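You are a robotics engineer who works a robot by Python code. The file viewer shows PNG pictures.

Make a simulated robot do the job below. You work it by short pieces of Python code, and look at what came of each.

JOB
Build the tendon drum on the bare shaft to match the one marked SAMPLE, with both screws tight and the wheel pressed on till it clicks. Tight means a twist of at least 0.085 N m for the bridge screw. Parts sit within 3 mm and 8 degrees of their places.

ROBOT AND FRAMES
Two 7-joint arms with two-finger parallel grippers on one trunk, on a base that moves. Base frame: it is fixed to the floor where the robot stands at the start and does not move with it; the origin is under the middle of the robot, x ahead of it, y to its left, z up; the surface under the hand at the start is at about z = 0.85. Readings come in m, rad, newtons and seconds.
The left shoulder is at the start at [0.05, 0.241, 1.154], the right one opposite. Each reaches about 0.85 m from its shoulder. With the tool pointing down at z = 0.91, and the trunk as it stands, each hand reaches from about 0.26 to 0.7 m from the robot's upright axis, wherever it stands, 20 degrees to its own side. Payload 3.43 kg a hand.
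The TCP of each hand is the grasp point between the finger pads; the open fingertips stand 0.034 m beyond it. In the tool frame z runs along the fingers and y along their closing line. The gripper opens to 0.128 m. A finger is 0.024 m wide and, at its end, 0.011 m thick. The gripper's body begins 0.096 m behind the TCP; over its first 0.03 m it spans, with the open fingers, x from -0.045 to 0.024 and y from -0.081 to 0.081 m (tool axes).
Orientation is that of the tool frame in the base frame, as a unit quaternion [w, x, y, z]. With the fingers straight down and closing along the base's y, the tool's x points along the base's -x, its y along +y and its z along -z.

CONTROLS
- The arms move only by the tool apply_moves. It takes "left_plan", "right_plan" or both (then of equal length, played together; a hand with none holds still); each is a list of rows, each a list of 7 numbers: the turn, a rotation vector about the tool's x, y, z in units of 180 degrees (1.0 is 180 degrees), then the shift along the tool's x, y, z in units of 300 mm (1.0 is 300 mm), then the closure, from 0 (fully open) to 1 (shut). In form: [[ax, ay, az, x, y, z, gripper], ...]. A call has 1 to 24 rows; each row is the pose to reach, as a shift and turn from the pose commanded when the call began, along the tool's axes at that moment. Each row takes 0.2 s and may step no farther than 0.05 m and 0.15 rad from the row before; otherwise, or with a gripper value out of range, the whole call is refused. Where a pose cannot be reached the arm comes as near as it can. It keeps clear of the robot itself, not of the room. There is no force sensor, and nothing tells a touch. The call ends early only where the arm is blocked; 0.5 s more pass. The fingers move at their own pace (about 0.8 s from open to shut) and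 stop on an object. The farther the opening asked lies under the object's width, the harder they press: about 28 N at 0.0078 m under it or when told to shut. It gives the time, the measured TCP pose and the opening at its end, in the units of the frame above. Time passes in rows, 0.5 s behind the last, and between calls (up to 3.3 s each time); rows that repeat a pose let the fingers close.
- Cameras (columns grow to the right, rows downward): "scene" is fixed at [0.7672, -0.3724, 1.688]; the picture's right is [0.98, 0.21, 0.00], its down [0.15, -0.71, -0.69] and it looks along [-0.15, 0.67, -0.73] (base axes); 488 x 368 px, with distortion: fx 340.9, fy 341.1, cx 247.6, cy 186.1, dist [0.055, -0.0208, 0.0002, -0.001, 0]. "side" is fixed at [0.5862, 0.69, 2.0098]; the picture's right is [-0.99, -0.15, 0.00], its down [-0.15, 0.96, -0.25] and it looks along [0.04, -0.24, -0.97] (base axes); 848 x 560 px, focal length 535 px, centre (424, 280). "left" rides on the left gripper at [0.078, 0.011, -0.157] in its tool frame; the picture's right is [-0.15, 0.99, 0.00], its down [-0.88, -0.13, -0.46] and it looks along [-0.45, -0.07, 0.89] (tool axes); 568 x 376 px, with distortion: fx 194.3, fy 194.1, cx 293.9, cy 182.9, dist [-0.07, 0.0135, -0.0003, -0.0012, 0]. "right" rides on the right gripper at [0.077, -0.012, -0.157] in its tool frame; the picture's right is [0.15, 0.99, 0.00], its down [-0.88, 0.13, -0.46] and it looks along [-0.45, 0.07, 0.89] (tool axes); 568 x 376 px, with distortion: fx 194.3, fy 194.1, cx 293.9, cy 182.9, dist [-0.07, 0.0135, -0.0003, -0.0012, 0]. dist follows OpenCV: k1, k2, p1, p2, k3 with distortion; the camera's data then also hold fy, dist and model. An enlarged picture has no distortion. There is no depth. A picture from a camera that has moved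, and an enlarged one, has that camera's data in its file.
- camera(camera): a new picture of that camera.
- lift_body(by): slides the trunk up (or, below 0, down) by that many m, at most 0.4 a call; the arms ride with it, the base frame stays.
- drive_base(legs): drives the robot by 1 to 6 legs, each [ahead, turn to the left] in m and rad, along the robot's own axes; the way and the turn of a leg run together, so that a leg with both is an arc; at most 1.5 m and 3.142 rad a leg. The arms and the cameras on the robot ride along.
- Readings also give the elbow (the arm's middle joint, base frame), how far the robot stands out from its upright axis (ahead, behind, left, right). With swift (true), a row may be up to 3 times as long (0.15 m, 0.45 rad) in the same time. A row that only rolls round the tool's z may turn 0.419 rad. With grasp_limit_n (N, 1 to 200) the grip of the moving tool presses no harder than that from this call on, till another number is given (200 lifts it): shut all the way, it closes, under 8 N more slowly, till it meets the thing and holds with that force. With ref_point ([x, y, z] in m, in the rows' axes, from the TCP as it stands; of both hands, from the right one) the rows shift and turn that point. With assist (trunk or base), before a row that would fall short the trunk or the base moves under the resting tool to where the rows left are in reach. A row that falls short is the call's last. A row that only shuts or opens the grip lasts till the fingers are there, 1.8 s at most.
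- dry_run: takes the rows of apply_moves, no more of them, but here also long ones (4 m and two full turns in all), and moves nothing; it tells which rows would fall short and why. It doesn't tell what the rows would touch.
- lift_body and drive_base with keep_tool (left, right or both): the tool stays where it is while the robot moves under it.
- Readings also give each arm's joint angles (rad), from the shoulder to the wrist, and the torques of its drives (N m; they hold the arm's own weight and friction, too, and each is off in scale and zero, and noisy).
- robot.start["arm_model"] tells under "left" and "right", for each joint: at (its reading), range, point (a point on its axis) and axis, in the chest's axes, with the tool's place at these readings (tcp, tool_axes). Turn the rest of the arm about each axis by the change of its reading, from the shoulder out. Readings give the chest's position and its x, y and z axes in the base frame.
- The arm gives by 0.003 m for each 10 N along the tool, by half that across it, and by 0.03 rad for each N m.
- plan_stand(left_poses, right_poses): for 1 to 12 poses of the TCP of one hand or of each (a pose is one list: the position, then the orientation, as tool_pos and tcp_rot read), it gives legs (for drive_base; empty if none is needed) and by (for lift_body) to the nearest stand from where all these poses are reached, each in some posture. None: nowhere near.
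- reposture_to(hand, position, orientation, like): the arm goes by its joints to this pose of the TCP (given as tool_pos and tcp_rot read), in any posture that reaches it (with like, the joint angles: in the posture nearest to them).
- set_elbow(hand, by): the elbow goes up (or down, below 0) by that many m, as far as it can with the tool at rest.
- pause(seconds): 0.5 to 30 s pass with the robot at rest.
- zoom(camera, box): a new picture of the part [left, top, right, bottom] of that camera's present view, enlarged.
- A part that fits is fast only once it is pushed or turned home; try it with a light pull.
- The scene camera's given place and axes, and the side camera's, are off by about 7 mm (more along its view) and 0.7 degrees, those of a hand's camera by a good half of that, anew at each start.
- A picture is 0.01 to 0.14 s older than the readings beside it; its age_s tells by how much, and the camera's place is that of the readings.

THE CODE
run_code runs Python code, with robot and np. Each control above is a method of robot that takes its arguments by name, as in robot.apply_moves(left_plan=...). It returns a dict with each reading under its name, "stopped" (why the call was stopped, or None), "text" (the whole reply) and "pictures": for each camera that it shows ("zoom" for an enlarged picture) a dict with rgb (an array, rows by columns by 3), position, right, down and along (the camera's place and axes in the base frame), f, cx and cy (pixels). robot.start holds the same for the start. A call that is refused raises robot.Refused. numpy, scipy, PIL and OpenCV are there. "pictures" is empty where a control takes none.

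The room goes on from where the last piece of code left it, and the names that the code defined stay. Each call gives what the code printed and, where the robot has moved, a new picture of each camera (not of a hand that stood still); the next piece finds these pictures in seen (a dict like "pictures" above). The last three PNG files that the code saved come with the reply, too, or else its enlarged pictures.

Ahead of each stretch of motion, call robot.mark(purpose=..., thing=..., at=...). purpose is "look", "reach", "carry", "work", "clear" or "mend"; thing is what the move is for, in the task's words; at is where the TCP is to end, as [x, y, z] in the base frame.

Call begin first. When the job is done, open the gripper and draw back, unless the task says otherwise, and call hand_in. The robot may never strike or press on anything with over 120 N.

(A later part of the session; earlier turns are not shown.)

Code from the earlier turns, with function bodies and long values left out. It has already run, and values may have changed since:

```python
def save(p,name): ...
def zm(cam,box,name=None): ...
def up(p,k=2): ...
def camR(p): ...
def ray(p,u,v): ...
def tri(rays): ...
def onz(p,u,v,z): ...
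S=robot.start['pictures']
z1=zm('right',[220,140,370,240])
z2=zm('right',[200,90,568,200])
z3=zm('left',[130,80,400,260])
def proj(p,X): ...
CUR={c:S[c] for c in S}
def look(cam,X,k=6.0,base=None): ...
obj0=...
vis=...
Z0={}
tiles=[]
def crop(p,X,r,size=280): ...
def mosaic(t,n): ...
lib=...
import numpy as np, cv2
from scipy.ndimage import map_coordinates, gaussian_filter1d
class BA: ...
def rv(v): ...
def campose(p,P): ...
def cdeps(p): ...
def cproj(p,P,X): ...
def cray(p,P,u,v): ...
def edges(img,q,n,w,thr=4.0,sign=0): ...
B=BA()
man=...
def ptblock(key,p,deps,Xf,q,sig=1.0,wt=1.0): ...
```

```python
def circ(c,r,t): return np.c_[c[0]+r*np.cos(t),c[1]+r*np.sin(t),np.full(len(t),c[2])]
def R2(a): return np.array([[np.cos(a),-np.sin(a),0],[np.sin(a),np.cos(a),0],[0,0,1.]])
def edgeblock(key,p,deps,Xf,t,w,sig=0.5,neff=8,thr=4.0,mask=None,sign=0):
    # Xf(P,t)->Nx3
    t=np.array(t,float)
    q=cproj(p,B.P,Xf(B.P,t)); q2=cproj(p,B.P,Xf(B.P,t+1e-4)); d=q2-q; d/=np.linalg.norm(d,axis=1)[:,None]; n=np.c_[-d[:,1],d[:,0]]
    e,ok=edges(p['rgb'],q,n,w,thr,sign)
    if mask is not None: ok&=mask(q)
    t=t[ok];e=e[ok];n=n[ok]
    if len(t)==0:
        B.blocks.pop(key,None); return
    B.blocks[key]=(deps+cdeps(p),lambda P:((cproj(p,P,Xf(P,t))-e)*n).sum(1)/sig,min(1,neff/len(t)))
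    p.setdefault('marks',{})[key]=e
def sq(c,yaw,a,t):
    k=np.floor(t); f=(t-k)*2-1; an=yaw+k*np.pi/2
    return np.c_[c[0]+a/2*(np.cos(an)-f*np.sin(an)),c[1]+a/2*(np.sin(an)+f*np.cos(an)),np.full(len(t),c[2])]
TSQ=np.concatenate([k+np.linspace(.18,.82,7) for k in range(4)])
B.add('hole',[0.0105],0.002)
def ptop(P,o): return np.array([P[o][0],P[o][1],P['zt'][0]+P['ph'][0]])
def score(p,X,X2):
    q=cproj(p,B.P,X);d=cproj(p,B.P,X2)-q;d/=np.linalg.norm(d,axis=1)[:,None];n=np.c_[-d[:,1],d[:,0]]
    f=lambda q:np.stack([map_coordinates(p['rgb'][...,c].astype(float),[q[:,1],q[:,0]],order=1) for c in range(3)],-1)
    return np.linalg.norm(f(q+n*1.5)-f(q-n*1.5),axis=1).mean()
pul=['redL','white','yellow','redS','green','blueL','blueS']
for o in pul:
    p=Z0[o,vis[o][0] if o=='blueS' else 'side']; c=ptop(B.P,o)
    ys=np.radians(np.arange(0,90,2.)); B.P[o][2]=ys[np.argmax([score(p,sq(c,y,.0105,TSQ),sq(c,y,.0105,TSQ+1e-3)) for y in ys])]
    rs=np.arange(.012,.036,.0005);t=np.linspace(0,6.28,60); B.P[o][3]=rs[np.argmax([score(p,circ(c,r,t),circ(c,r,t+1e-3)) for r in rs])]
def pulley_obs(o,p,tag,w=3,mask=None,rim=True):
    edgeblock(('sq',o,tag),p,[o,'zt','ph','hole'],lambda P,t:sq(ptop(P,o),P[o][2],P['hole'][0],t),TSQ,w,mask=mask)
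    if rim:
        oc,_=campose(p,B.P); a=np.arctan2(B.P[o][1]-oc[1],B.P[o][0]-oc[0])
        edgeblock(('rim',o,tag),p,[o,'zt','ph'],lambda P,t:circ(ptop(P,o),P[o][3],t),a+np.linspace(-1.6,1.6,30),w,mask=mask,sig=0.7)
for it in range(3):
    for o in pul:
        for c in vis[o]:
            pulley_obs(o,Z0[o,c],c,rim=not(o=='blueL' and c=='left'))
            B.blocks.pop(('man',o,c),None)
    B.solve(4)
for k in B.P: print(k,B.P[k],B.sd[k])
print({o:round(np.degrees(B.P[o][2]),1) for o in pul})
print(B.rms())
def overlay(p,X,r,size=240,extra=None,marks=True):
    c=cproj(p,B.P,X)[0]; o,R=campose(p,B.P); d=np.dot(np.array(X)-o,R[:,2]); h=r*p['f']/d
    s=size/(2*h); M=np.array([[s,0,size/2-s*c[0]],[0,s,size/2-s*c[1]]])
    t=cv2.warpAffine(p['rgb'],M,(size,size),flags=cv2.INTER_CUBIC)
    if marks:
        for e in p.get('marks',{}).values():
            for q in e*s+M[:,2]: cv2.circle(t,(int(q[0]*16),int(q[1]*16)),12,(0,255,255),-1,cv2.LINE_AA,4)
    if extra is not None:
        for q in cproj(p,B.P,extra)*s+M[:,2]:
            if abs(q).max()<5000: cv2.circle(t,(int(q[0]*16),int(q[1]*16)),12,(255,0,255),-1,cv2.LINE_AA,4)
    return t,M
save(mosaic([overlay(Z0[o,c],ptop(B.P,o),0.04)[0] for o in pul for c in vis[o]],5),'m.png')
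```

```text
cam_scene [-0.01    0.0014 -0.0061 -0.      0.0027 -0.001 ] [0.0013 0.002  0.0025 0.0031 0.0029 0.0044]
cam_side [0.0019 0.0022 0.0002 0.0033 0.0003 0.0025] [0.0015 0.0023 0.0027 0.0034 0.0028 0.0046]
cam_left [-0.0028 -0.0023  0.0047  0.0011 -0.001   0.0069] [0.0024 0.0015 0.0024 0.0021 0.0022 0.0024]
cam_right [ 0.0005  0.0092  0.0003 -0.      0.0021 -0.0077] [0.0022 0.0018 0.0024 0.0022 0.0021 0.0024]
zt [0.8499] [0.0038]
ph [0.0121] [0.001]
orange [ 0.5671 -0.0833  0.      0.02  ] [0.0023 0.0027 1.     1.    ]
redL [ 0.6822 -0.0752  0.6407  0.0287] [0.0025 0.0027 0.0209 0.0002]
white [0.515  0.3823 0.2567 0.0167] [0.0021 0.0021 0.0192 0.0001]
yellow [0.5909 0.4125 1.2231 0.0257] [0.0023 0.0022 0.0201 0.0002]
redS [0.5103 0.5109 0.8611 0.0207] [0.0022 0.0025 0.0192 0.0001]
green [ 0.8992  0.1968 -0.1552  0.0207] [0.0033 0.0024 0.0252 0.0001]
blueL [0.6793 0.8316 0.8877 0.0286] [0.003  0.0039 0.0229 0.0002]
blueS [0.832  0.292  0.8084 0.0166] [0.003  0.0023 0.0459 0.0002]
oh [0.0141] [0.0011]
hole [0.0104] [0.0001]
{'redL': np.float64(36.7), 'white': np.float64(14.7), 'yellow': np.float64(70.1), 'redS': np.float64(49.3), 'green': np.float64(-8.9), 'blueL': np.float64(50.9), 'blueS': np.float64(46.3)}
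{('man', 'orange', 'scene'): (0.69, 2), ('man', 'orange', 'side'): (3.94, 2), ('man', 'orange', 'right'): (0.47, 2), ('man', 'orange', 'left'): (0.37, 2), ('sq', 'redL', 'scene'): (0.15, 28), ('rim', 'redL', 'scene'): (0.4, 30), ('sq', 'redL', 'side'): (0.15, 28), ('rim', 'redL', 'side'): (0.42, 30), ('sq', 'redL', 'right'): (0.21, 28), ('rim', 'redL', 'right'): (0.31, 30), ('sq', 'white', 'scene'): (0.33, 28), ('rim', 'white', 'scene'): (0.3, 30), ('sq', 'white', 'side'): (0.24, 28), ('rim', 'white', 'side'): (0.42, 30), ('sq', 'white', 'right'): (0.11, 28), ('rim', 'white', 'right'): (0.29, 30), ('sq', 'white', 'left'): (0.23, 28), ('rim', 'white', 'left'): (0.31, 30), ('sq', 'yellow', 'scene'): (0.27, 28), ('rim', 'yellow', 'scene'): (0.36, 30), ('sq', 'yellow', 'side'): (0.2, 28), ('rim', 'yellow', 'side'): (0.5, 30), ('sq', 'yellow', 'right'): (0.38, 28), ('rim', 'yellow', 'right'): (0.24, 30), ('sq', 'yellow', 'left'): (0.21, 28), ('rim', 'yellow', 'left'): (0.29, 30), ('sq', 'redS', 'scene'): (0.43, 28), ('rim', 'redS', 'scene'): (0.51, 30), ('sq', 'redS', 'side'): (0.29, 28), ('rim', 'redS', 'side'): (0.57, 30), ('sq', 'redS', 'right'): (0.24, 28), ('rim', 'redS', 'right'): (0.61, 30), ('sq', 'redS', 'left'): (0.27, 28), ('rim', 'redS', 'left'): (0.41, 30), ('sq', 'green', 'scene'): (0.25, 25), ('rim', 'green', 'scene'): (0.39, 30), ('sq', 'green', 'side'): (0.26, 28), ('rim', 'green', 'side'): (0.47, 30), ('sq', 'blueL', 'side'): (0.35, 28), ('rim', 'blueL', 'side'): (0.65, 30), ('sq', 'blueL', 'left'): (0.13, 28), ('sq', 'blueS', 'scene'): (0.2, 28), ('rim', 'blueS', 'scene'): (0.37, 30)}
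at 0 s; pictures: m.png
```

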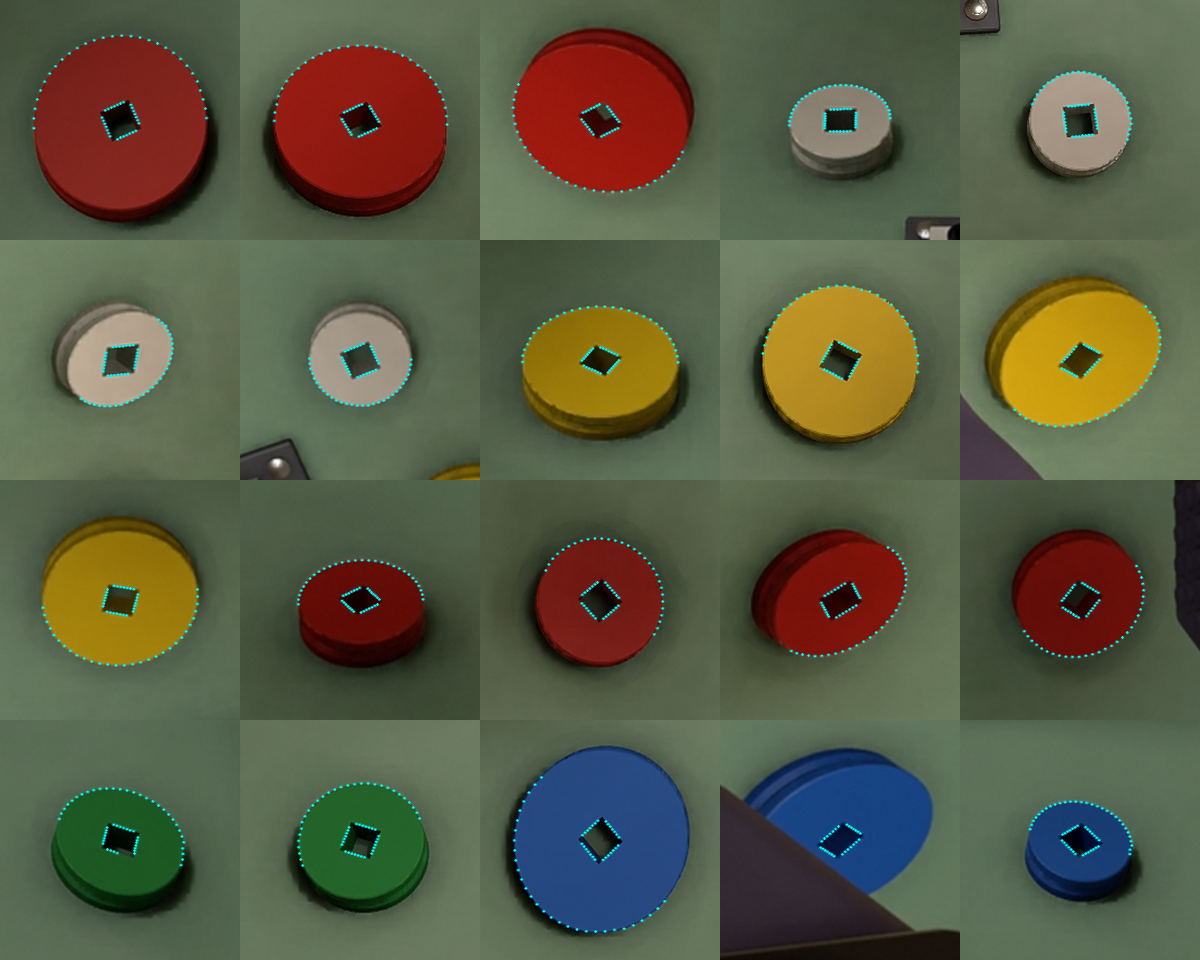

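```python
def gridimg(t,step=50):
    t=t.copy()
    for x in range(0,t.shape[1],step):
        cv2.line(t,(x,0),(x,6),(255,255,0),1); cv2.putText(t,str(x),(x+1,16),0,0.35,(255,255,0),1)
    for y in range(0,t.shape[0],step):
        cv2.line(t,(0,y),(6,y),(255,255,0),1); cv2.putText(t,str(y),(8,y+4),0,0.35,(255,255,0),1)
    return t
def bright(t,g=0.6): return (255*(t/255.)**g).astype(np.uint8)
Xs=[0.7164,0.222,0.92]
for c in['scene','side']: Z0['shaft',c]=look(c,Xs); Z0['sample',c]=look(c,[0.8736,0.01,0.93])
T={}
for c in['scene','side']:
    for o,X in(('shaft',Xs),('sample',[0.8736,0.01,0.93])):
        T[o,c]=overlay(Z0[o,c],X,0.085,800)
save(bright(np.hstack([T['shaft',c][0] for c in['scene','side']])),'a.png')
save(bright(np.hstack([T['sample',c][0] for c in['scene','side']])),'b.png')
```

```text
at 0 s; pictures: a.png, b.png
```

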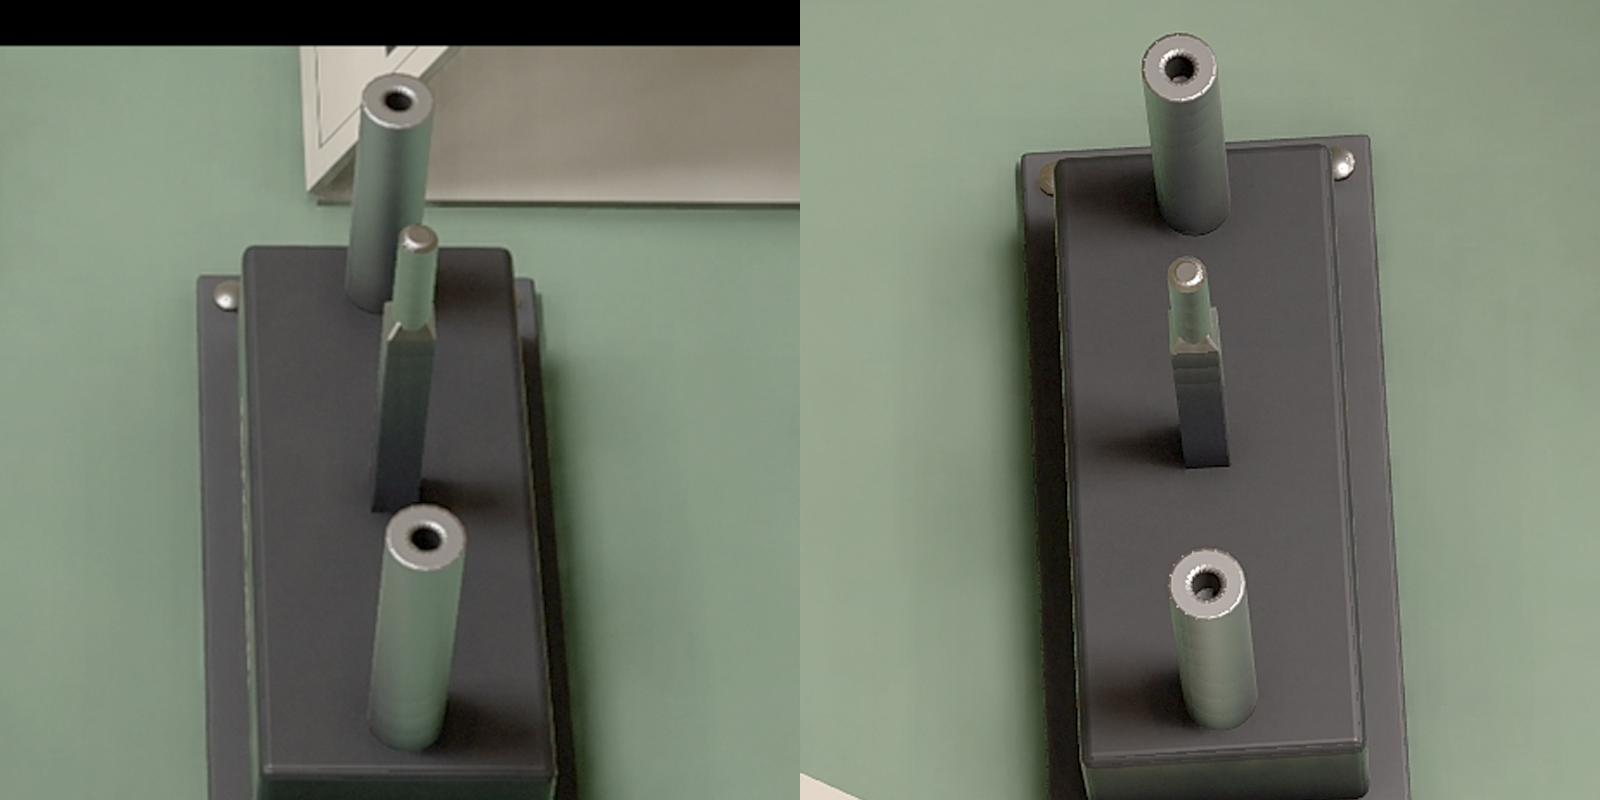

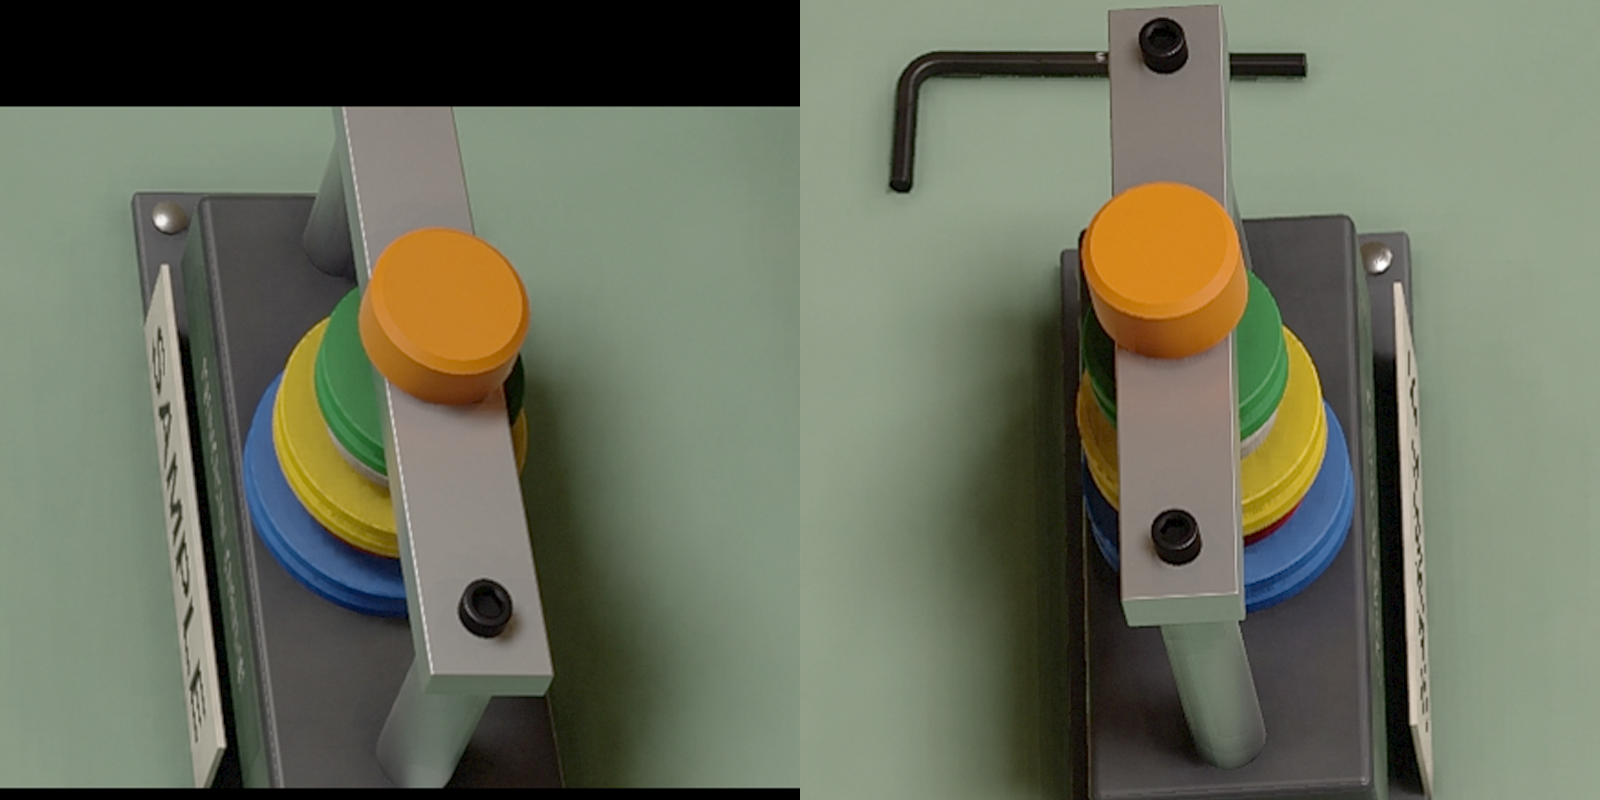

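```python
def px(key,q,off=0):
    M=T[key][1]; return (np.array([q[0]-off,q[1]],float)-M[:,2])/M[0,0]
def tr2(o,a,b):
    return tri([cray(Z0[o,'scene'],B.P,*px((o,'scene'),a)),cray(Z0[o,'side'],B.P,*px((o,'side'),b,800))])
pA=tr2('shaft',(425.5,537),(1179.5,67)); pB=tr2('shaft',(398,100),(1207.5,584)); tip=tr2('shaft',(418,236),(1187,272))
print(pA,pB,tip,np.linalg.norm(pA[0]-pB[0]),np.degrees(np.arctan2(*(pB[0]-pA[0])[[1,0]])))
print('sample screw',tr2('sample',(488,602),(1162,38)),'wheel',tr2('sample',(449,293),(1163,243)))
print('sample bridge corners',tr2('sample',(429,675),(1219,6)),tr2('sample',(553,675),(1109,10)))
# base-top height from the shaft's foot
for c,q,off,sg in(('scene',(396,512),0,-1),('side',(1207,467),800,1)):
    o,d=cray(Z0['shaft',c],B.P,*px(('shaft',c),q,off)); ax=(pB[0]-pA[0]);ax/=np.linalg.norm(ax)
    c0=(pA[0]+pB[0])/2+sg*ax*0.005
    print(c,'foot',tri([(o,d),(c0,np.array([0,0,1.]))]))
for c,q,off,sg in(('scene',(410,342),0,-1),('side',(1196,353),800,1)):
    o,d=cray(Z0['shaft',c],B.P,*px(('shaft',c),q,off))
    c0=(pA[0]+pB[0])/2+sg*ax*0.005
    print(c,'square top',tri([(o,d),(c0,np.array([0,0,1.]))]))
```

```text
(array([0.729 , 0.163 , 0.9538]), [np.float64(0.00020728889175308687), np.float64(0.00020728889175317567)]) (array([0.7045, 0.2762, 0.9535]), [np.float64(0.0003307866839279843), np.float64(0.0003307866839279205)]) (array([0.7167, 0.2195, 0.9774]), [np.float64(0.0001748047269786385), np.float64(0.0001748047269787992)]) 0.11581111007657836 102.2444412239229
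sample screw (array([ 0.8871, -0.048 ,  0.9695]), [np.float64(0.00025249571336167056), np.float64(0.0002524957133617634)]) wheel (array([0.8741, 0.0084, 0.9823]), [np.float64(0.00035330802422220707), np.float64(0.0003533080242222713)])
sample bridge corners (array([ 0.8782, -0.0619,  0.9631]), [np.float64(0.00018260544850048875), np.float64(0.00018260544850052244)]) (array([ 0.9011, -0.0571,  0.9638]), [np.float64(0.00022452992784187555), np.float64(0.00022452992784197882)])
scene foot (array([0.7182, 0.2147, 0.8903]), [np.float64(0.00039960288242411743), np.float64(0.0003996028824240049)])
side foot (array([0.7158, 0.2245, 0.8904]), [np.float64(0.0001384529807649082), np.float64(0.00013845298076494586)])
scene square top (array([0.7178, 0.2147, 0.9491]), [np.float64(3.39878086759572e-05), np.float64(3.3987808675837514e-05)])
side square top (array([0.7155, 0.2244, 0.9494]), [np.float64(0.00018078415586550206), np.float64(0.00018078415586543235)])
at 0 s; pictures: none, as the robot has not moved
```

```python
sc=np.array([0.8743,0.0084]); t=np.linspace(0,6.28,70)
ex=[]
for i,r in enumerate([.0287,.0207,.0257,.0167,.0207]):
    z=0.8903+0.012*i
    ex.append(circ([*sc,z+0.0005],r,t)); 
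ex=np.vstack(ex)
save(bright(np.hstack([overlay(Z0['sample',c],[0.8743,0.0084,0.915],0.045,800,extra=ex)[0] for c in['scene','side']])),'a.png')
for c in['scene','side','left']:
    Z0['screws',c]=look(c,[0.57,0.315,0.875]); Z0['bridge',c]=look(c,[0.416,0.692,0.86])
    T['screws',c]=overlay(Z0['screws',c],[0.57,0.315,0.875],0.05,500); T['bridge',c]=overlay(Z0['bridge',c],[0.416,0.692,0.86],0.085,500)
save(bright(mosaic([T[o,c][0] for o in['screws','bridge'] for c in['scene','side','left']],3)),'b.png')
```

```text
at 0 s; pictures: a.png, b.png
```

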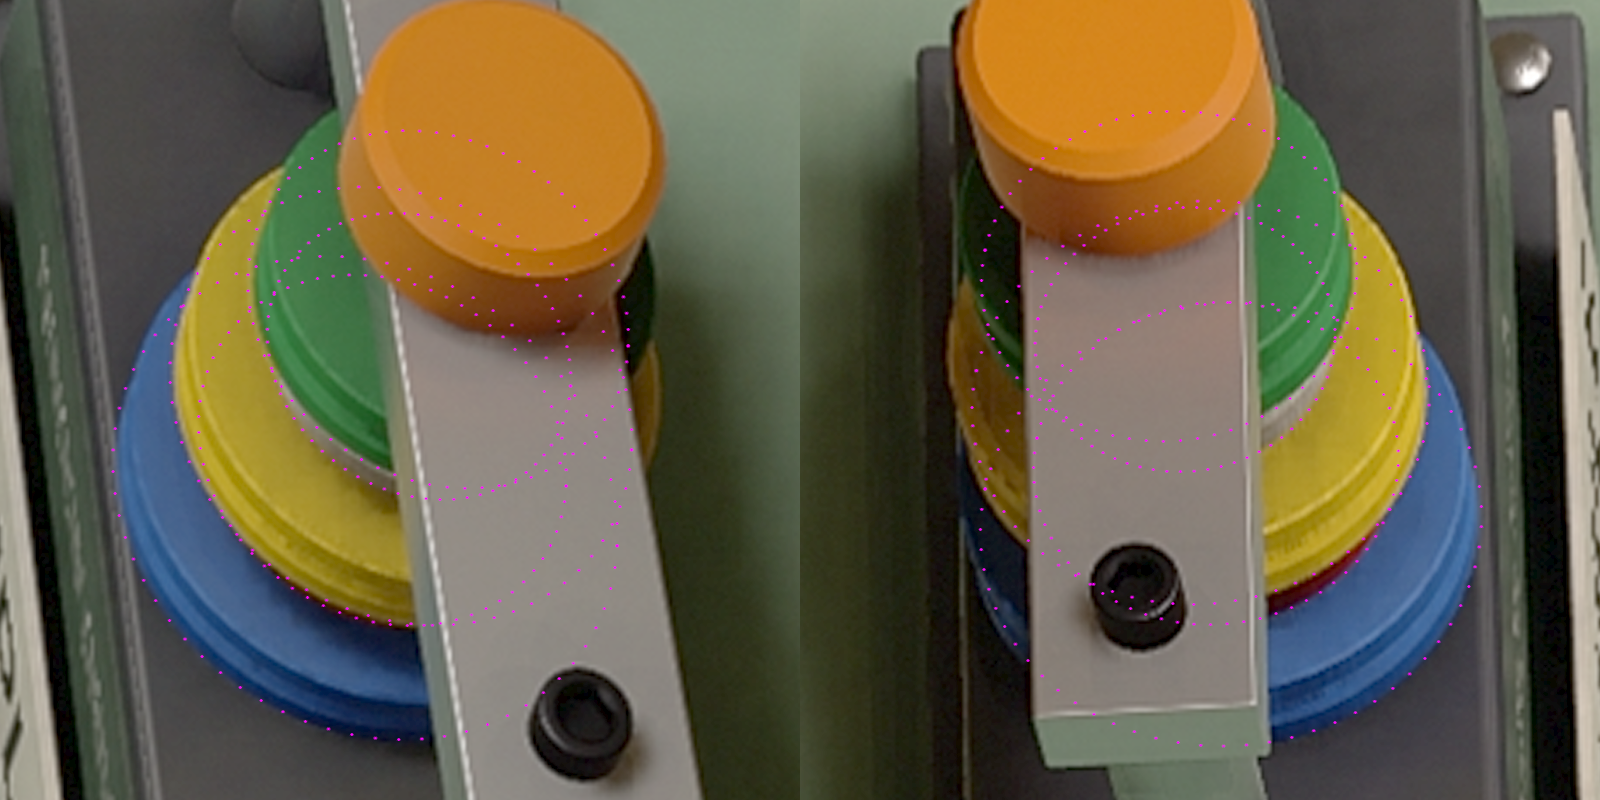

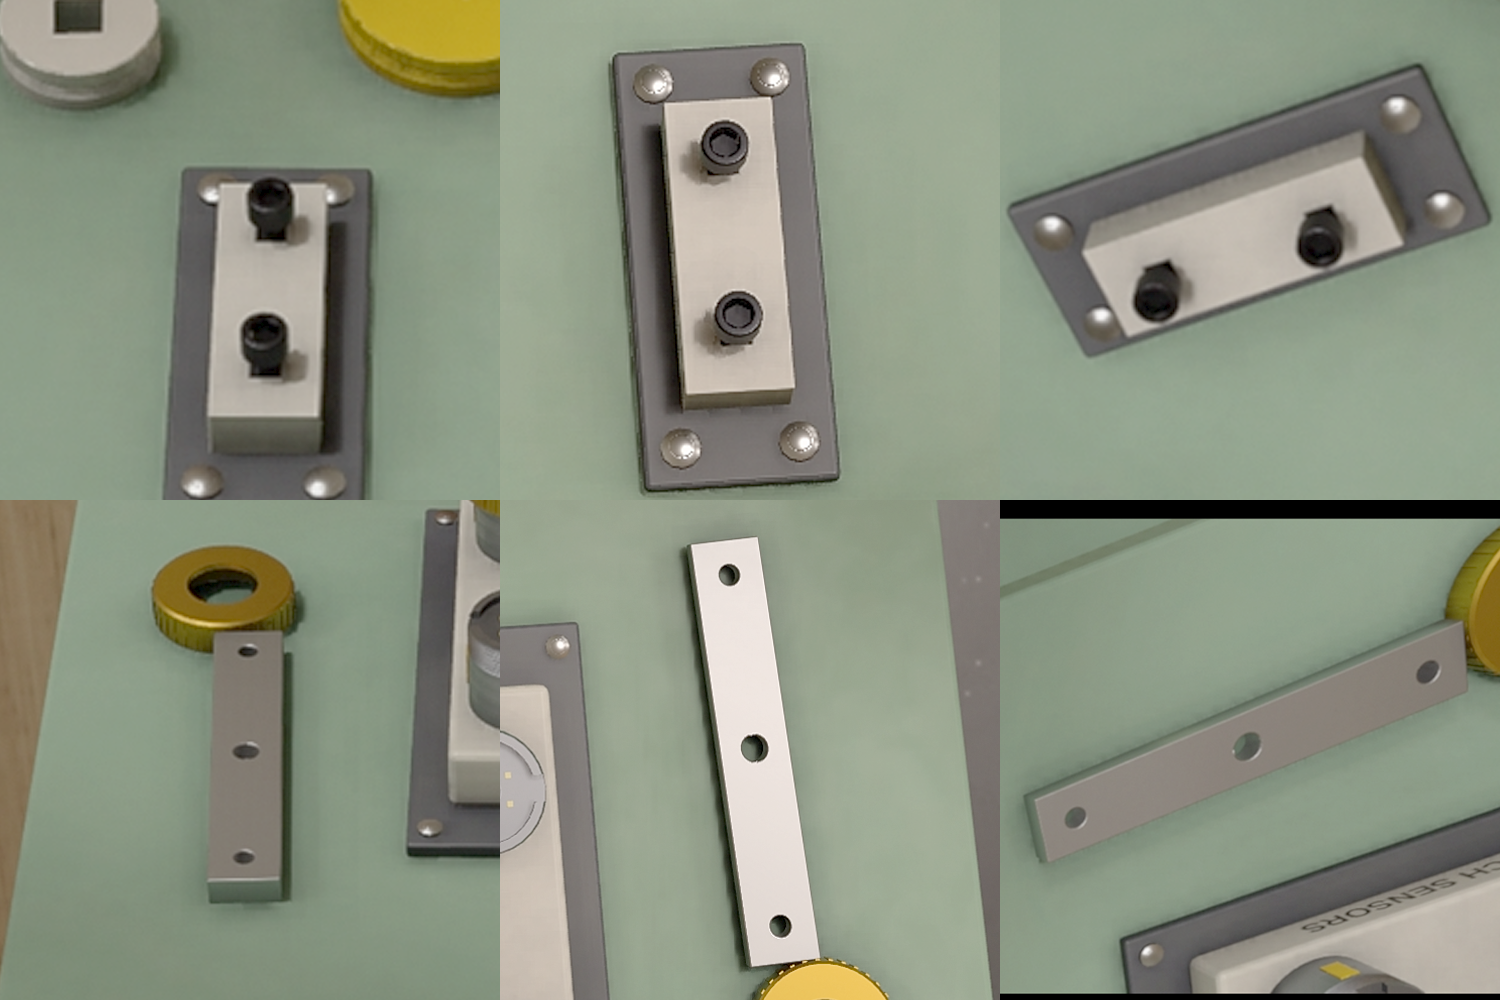

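```python
B.add('asm',[0.7167,0.2196,np.radians(12.24)],[1,1,1]); B.add('post',[0.1037,0.058,0.008],[.003,.0005,.001]); B.add('tip',[0.1275,0.004],[.003,.001])
def asmpt(P,u,v,z): return np.array([P['asm'][0],P['asm'][1],P['zt'][0]+z])+R2(P['asm'][2])@np.array([u,v,0])
def postc(P,s): return asmpt(P,0,s*P['post'][1],P['post'][0])
def post_obs(p,tag,sides=(-1,1),w=3,mask=None):
    for s in sides:
        edgeblock(('post',s,tag),p,['asm','post','zt'],lambda P,t,s=s:circ(postc(P,s),P['post'][2],t),np.linspace(0,6.2,32),w,mask=mask,sig=0.7)
def trn(o,qs):
    return tri([cray(Z0[o,c],B.P,*px((o,c),(q[0]%500,q[1]%500))) for c,q in qs.items()])
s1=trn('screws',{'scene':(264,332),'side':(724,143),'left':(1157,302)}); s2=trn('screws',{'scene':(271,195),'side':(738.5,314),'left':(1320,246)})
print(s1,s2)
print('holder top corner',trn('screws',{'scene':(209,417),'side':(771,97),'left':(1083,253)}))
b1=trn('bridge',{'scene':(244,857),'side':(729,574.5),'left':(1075.5,818)});b2=trn('bridge',{'scene':(247.5,651),'side':(780.5,926),'left':(1428,672)})
print(b1,b2,np.linalg.norm(b1[0]-b2[0]))
d=b2[0]-b1[0]
B.add('bridge',[*((b1[0]+b2[0])/2)[:2],np.arctan2(d[1],d[0])-np.pi/2],1); B.add('bdim',[0.010,0.0035,0.0043,0.012,0.070],[.001,.001,.001,.001,.002])
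def brpt(P,u,v,name='bridge'): return np.array([P[name][0],P[name][1],P['zt'][0]+P['bdim'][0]])+R2(P[name][2])@np.array([u,v,0])
def bridge_obs(p,tag,w=3,mask=None,hs=(-1,0,1)):
    for s in hs:
        edgeblock(('bh',s,tag),p,['bridge','bdim','zt','post'],lambda P,t,s=s:circ(brpt(P,0,s*P['post'][1]),P['bdim'][1 if s else 2],t),np.linspace(0,6.2,20),w,mask=mask,sig=0.7,neff=5)
for it in range(3):
    for c in['scene','side']: post_obs(Z0['shaft',c],c)
    for c in['scene','side','left']: bridge_obs(Z0['bridge',c],c)
    B.solve(3)
for k in ['zt','asm','post','bridge','bdim']: print(k,B.P[k],B.sd[k])
print(B.rms(lambda k:k[0] in('post','bh')))
for c in S: S[c]['cam']=c
# board corners
for n,a,b in(('top right-end',(328,137),(316,209)),('top left-end',(310,60),(319,456)),('bot right-end',(268,197),(405,249)),('bot left-end',(263,121),(415,443))):
    X,e=tri([cray(S['scene'],B.P,*a),cray(S['side'],B.P,*b)]); print(n,X,R2(-B.P['asm'][2])@X,np.round(e,4))
print('shaft uv',R2(-B.P['asm'][2])@asmpt(B.P,0,0,0))
def conz(p,u,v,z):
    o,d=cray(p,B.P,u,v); return o+d*(z-o[2])/d[2]
for c in [(289,56),(495,46),(552,558),(289,558)]: print(c,R2(-B.P['asm'][2])@conz(S['side'],*c,0.85))
z=zm('side',[520,100,760,360],'a.png'); z=zm('scene',[0,170,200,368]); save(up(z,2),'b.png')
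```

```text
(array([0.5783, 0.294 , 0.8761]), [np.float64(0.00016677488033167213), np.float64(0.00016332608692989936), np.float64(0.00030428743000998116)]) (array([0.5706, 0.3292, 0.8762]), [np.float64(0.0002096614809922175), np.float64(0.00020364139407777227), np.float64(0.0001114328805426717)])
holder top corner (array([0.5705, 0.279 , 0.8656]), [np.float64(0.00021956351340380649), np.float64(0.0003900961009682739), np.float64(0.00037727858627199443)])
(array([0.43  , 0.6352, 0.8601]), [np.float64(8.085546603486884e-05), np.float64(0.0001584332853090441), np.float64(0.00010185603211207314)]) (array([0.3995, 0.7469, 0.86  ]), [np.float64(4.062040039029638e-05), np.float64(0.00010470763118364407), np.float64(8.103112271784723e-05)]) 0.11580917526774279
zt [0.8493] [0.0034]
asm [0.7165 0.2198 0.2153] [0.0024 0.0021 0.0029]
post [0.1039 0.0579 0.0077] [0.0008 0.0003 0.0001]
bridge [0.4142 0.6916 0.2656] [0.0023 0.0028 0.003 ]
bdim [0.0099 0.0036 0.0046 0.012  0.07  ] [0.0007 0.0001 0.0001 0.001  0.002 ]
{('post', -1, 'scene'): (0.54, 32), ('post', 1, 'scene'): (0.9, 32), ('post', -1, 'side'): (1.12, 32), ('post', 1, 'side'): (0.62, 32), ('bh', -1, 'scene'): (0.68, 20), ('bh', 0, 'scene'): (0.65, 20), ('bh', 1, 'scene'): (0.77, 20), ('bh', -1, 'side'): (0.51, 20), ('bh', 0, 'side'): (0.52, 20), ('bh', 1, 'side'): (0.42, 20), ('bh', -1, 'left'): (0.32, 20), ('bh', 0, 'left'): (0.64, 20), ('bh', 1, 'left'): (0.45, 20)}
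top right-end [0.825  0.3616 1.1142] [0.8832 0.177  1.1142] [0.0008 0.0008]
top left-end [0.7374 0.7725 1.1113] [0.8854 0.5972 1.1113] [0.0002 0.0002]
bot right-end [0.6793 0.3345 0.8662] [0.7351 0.1817 0.8662] [0.0019 0.0019]
bot left-end [0.5897 0.7413 0.8534] [0.7344 0.5983 0.8534] [0.0015 0.0015]
shaft uv [0.7469 0.0616 0.8493]
(289, 56) [ 0.995  -0.3467  0.85  ]
(495, 46) [ 0.4779 -0.3438  0.85  ]
(552, 558) [0.4795 0.8323 0.85  ]
(289, 558) [0.9964 0.7988 0.85  ]
at 0 s; pictures: a.png, b.png
```

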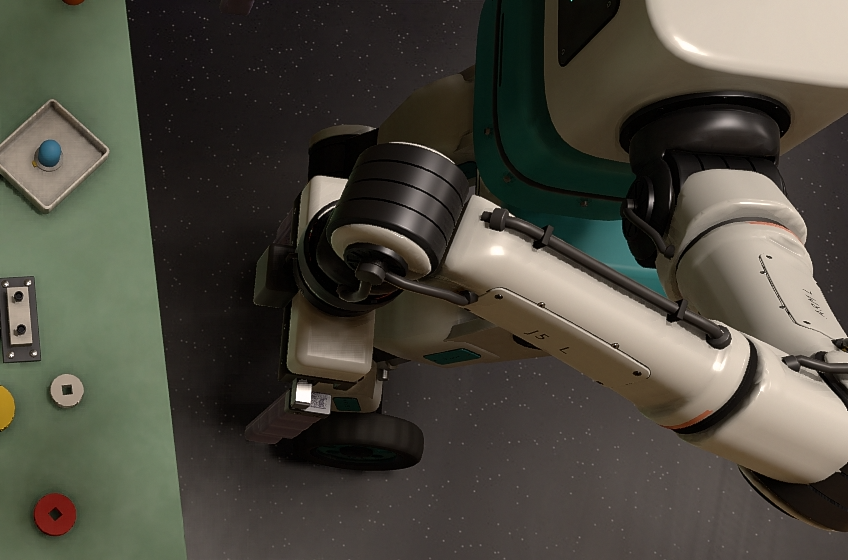

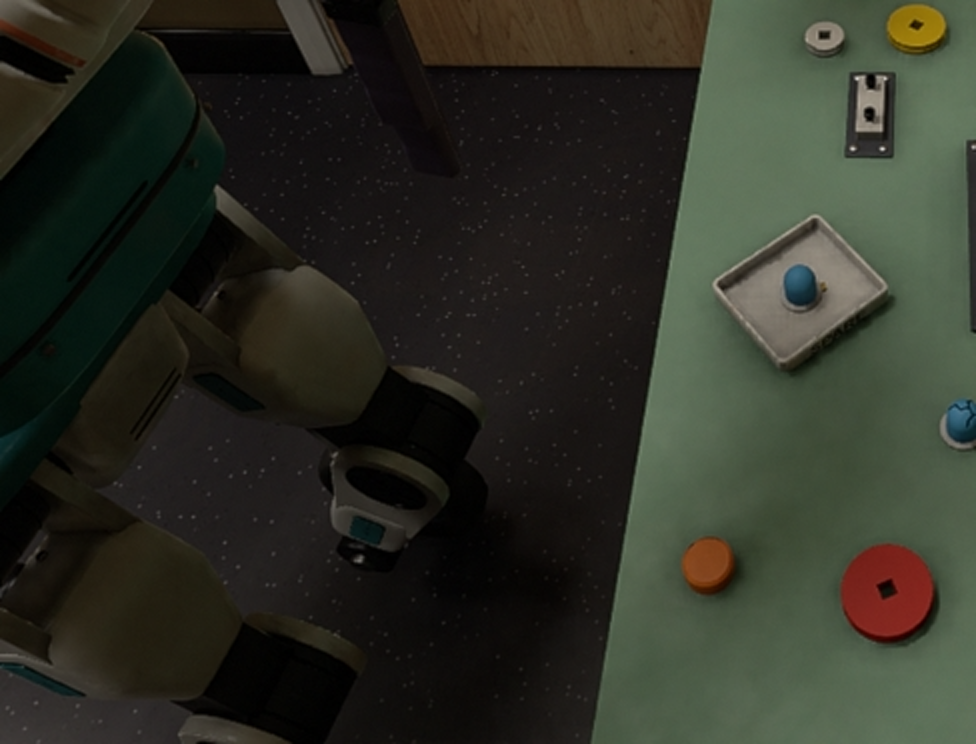

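```python
za=look('right',[0.2,0,0.35],k=2.5); zb=look('left',[0.2,0.05,0.3],k=2.0); zc=look('right',[0.5,0.05,0.4],k=3)
save(bright(up(za,1.5)),'a.png');save(bright(up(zb,1.5)),'b.png');save(bright(up(zc,1.5)),'c.png')
```

```text
at 0 s; pictures: a.png, b.png, c.png
```

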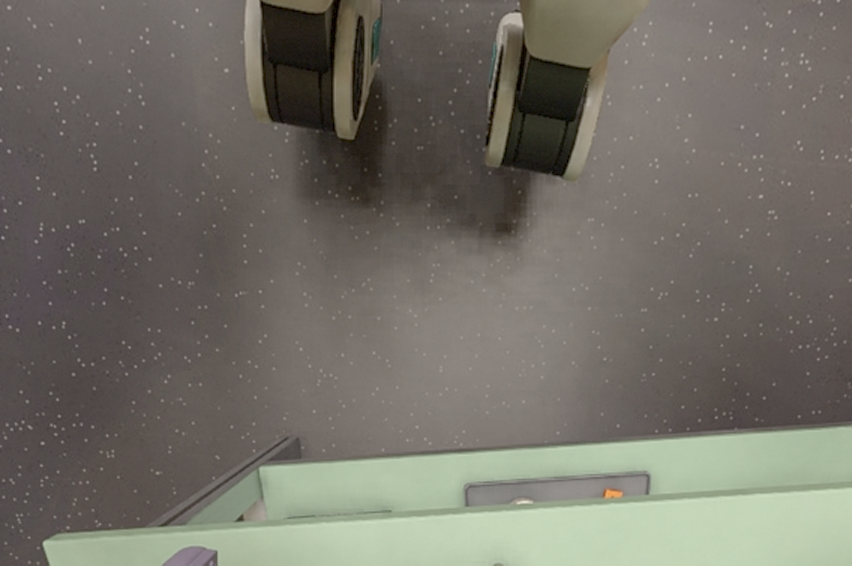

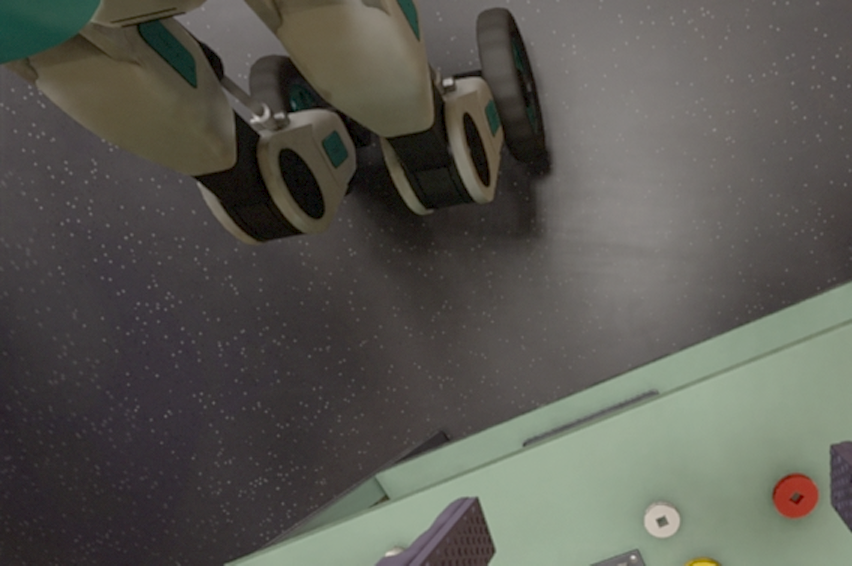

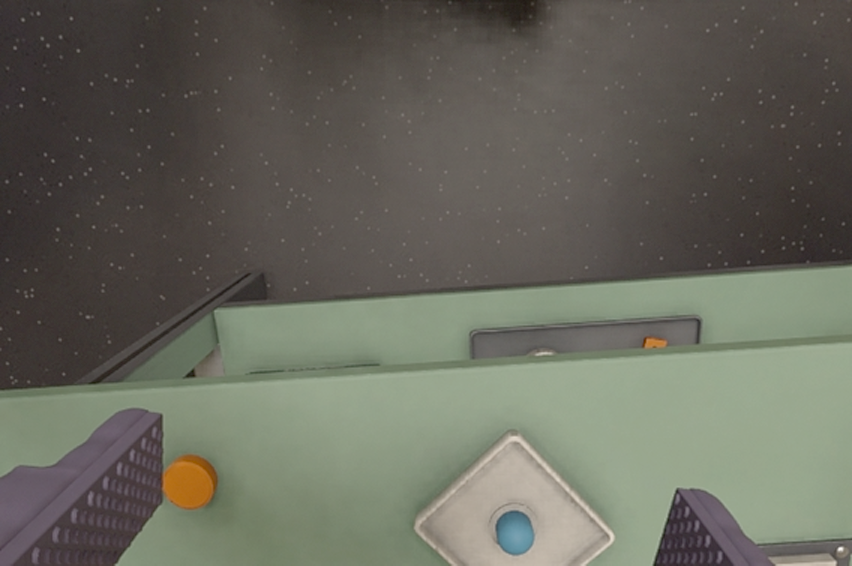

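```python
Rb=R2(-B.P['asm'][2])
f=lambda p,u,v:cray(p,B.P,u/1.5,v/1.5)
print('L knee outer',tri([f(za,571,180),f(zb,484,203)]))
print('L knee inner',tri([f(za,493,167),f(zb,422,214)]))
print('R knee inner',tri([f(za,346,139),f(zb,312,234)]))
X,e=tri([f(za,259,465),f(zb,376,474)]);print('shelf corner',X,Rb@X,e)
X,e=tri([f(za,467,485),f(zb,525,443)]);print('tray corner',X,Rb@X,e)
X,e=tri([f(za,648,474),f(zb,658,393)]);print('tray corner',X,Rb@X,e)
X,e=tri([f(za,292,437),f(zb,443,433)]);print('leg foot',X,Rb@X,e)
print('wheel',tri([f(zb,535,165),cray(S['side'],B.P,600,309)]))
AM=robot.start['arm_model']
def fk(h,q,full=False):
    m=AM[h]; R=np.eye(3); t=np.zeros(3); pts=[];axs=[]
    for j in range(7):
        a=np.array(m['axis'][j]);a=a/np.linalg.norm(a);p=np.array(m['point'][j])
        pts.append(R@p+t);axs.append(R@a)
        Rj=rv(a*(q[j]-m['at'][j])); t=t+R@(p-Rj@p); R=R@Rj
    T0=np.array(m['tool_axes']).T
    if full: return R@np.array(m['tcp'])+t,R@T0,np.array(pts),np.array(axs)
    return R@np.array(m['tcp'])+t,R@T0
print(fk('left',robot.start['left_joint angles'],True))
print(fk('left',np.zeros(7),True))
print(robot.start['text'])
```

```text
L knee outer (array([0.1759, 0.1744, 0.4202]), [np.float64(0.00039090528542568237), np.float64(0.0003909052854257216)])
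L knee inner (array([0.1774, 0.0837, 0.4259]), [np.float64(0.0009181437516863971), np.float64(0.0009181437516863016)])
R knee inner (array([ 0.1779, -0.0812,  0.4311]), [np.float64(0.0013626406024540968), np.float64(0.0013626406024540591)])
shelf corner [ 0.5571 -0.1802  0.3565] [ 0.5057 -0.295   0.3565] [np.float64(0.0007082088484861447), np.float64(0.0007082088484862188)]
tray corner [0.5394 0.1206 0.3645] [0.5527 0.0026 0.3645] [np.float64(0.0010654041768960716), np.float64(0.0010654041768962306)]
tray corner [0.4868 0.3774 0.3629] [0.5561 0.2647 0.3629] [np.float64(0.0022216631176683608), np.float64(0.002221663117668542)]
leg foot [ 0.5729 -0.2001 -0.0243] [ 0.5169 -0.3178 -0.0243] [np.float64(0.003877102271957963), np.float64(0.0038771022719578407)]
wheel (array([0.154 , 0.3037, 0.5503]), [np.float64(0.02604290017023839), np.float64(0.026042900170238335)])
(array([0.3814, 0.403 , 0.0245]), array([[-1.    ,  0.0016, -0.0012],
       [ 0.0016,  1.    , -0.0012],
       [ 0.0012, -0.0012, -1.    ]]), array([[0.05  , 0.1768, 0.    ],
       [0.05  , 0.2412, 0.    ],
       [0.0585, 0.3135, 0.0578],
       [0.0973, 0.477 , 0.1966],
       [0.1902, 0.4639, 0.2256],
       [0.3817, 0.4032, 0.2605],
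       [0.3817, 0.4031, 0.2055]]), array([[ 0.    , -1.    ,  0.    ],
       [ 0.9892,  0.    , -0.1464],
       [-0.092 , -0.7781, -0.6214],
       [ 0.3184,  0.5683, -0.7587],
       [-0.9393,  0.297 , -0.1716],
       [-0.3018, -0.9534,  0.0015],
       [ 0.0012,  0.0012,  1.    ]]))
(array([ 0.0499,  0.2412, -0.846 ]), array([[-1.    , -0.0001, -0.0001],
       [-0.0001,  1.    , -0.0001],
       [ 0.0001, -0.0001, -1.    ]]), array([[ 0.05  ,  0.1768,  0.    ],
       [ 0.05  ,  0.2412,  0.    ],
       [ 0.05  ,  0.2412, -0.093 ],
       [ 0.07  ,  0.2412, -0.31  ],
       [ 0.0499,  0.2412, -0.406 ],
       [ 0.0499,  0.2412, -0.61  ],
       [ 0.0499,  0.2411, -0.665 ]]), array([[ 0.    , -1.    ,  0.    ],
       [ 1.    ,  0.    ,  0.    ],
       [-0.    ,  0.    ,  1.    ],
       [ 0.0001, -1.    , -0.    ],
       [ 0.0001,  0.    ,  1.    ],
       [ 0.0001, -1.    ,  0.0001],
       [ 0.0001,  0.0001,  1.    ]]))
time: 0.0
left_tool_pos: [0.3827, 0.4038, 1.1783]
left_tcp_rot: [0.0, -0.001, 1.0, 0.0]
left_finger_gap: 0.128
left_joint angles: [-0.147, 2.25, 0.44, 1.609, 2.264, -1.744, 0.305]
left_joint torques: [7.1, 9.75, 4.68, -2.85, 0.0, -0.1, -0.06]
left_elbow: [0.0958, 0.4776, 1.3514]
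right_tool_pos: [0.4386, 0.0473, 1.1915]
right_tcp_rot: [0.0, 0.001, 1.0, 0.0]
right_finger_gap: 0.128
right_joint angles: [2.068, -0.07, -1.358, 0.995, -1.222, 1.969, -1.951]
right_joint torques: [13.84, 3.35, 4.39, -1.89, 0.03, -0.06, 0.13]
right_elbow: [0.3188, -0.2019, 1.3038]
trunk travel left (down, up): [-0.325, 0.076]
robot x, y, heading: [-0.003, 0.0003, 0.001]
stands out: [0.483, 0.28, 0.548, 0.295]
chest position: [0.0, -0.0006, 1.1536]
chest axes: [[1.0, 0.0, 0.0], [0.0, 1.0, 0.0], [0.0, 0.0, 1.0]]
at 0 s; pictures: none, as the robot has not moved
```

```python
za=look('side',[0.12,0,0.95],k=2.5); zb=look('scene',[0.1,0,0.9],k=2.0); zc=look('left',[0.1,0,0.9],k=2)
def grid3(p,k,pts,col=(255,0,255)):
    t=bright(up(p,k))
    for X,l in pts:
        q=cproj(p,B.P,np.array(X,float))[0]*k
        if abs(q).max()<4000:
            cv2.circle(t,(int(q[0]),int(q[1])),2,col,-1); 
            if l: cv2.putText(t,l,(int(q[0])+3,int(q[1])),0,0.35,(255,255,0),1)
    return t
pts=[([x,y,0.85],('%.2f'%x if y==0 else '')) for x in(0.1,0.15,0.2) for y in np.arange(-0.2,0.21,0.05).round(2)]
save(grid3(za,1.3,pts),'a.png');save(grid3(zb,2,pts),'b.png');save(grid3(zc,1.7,pts),'c.png')
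```

```text
at 0 s; pictures: a.png, b.png, c.png
```

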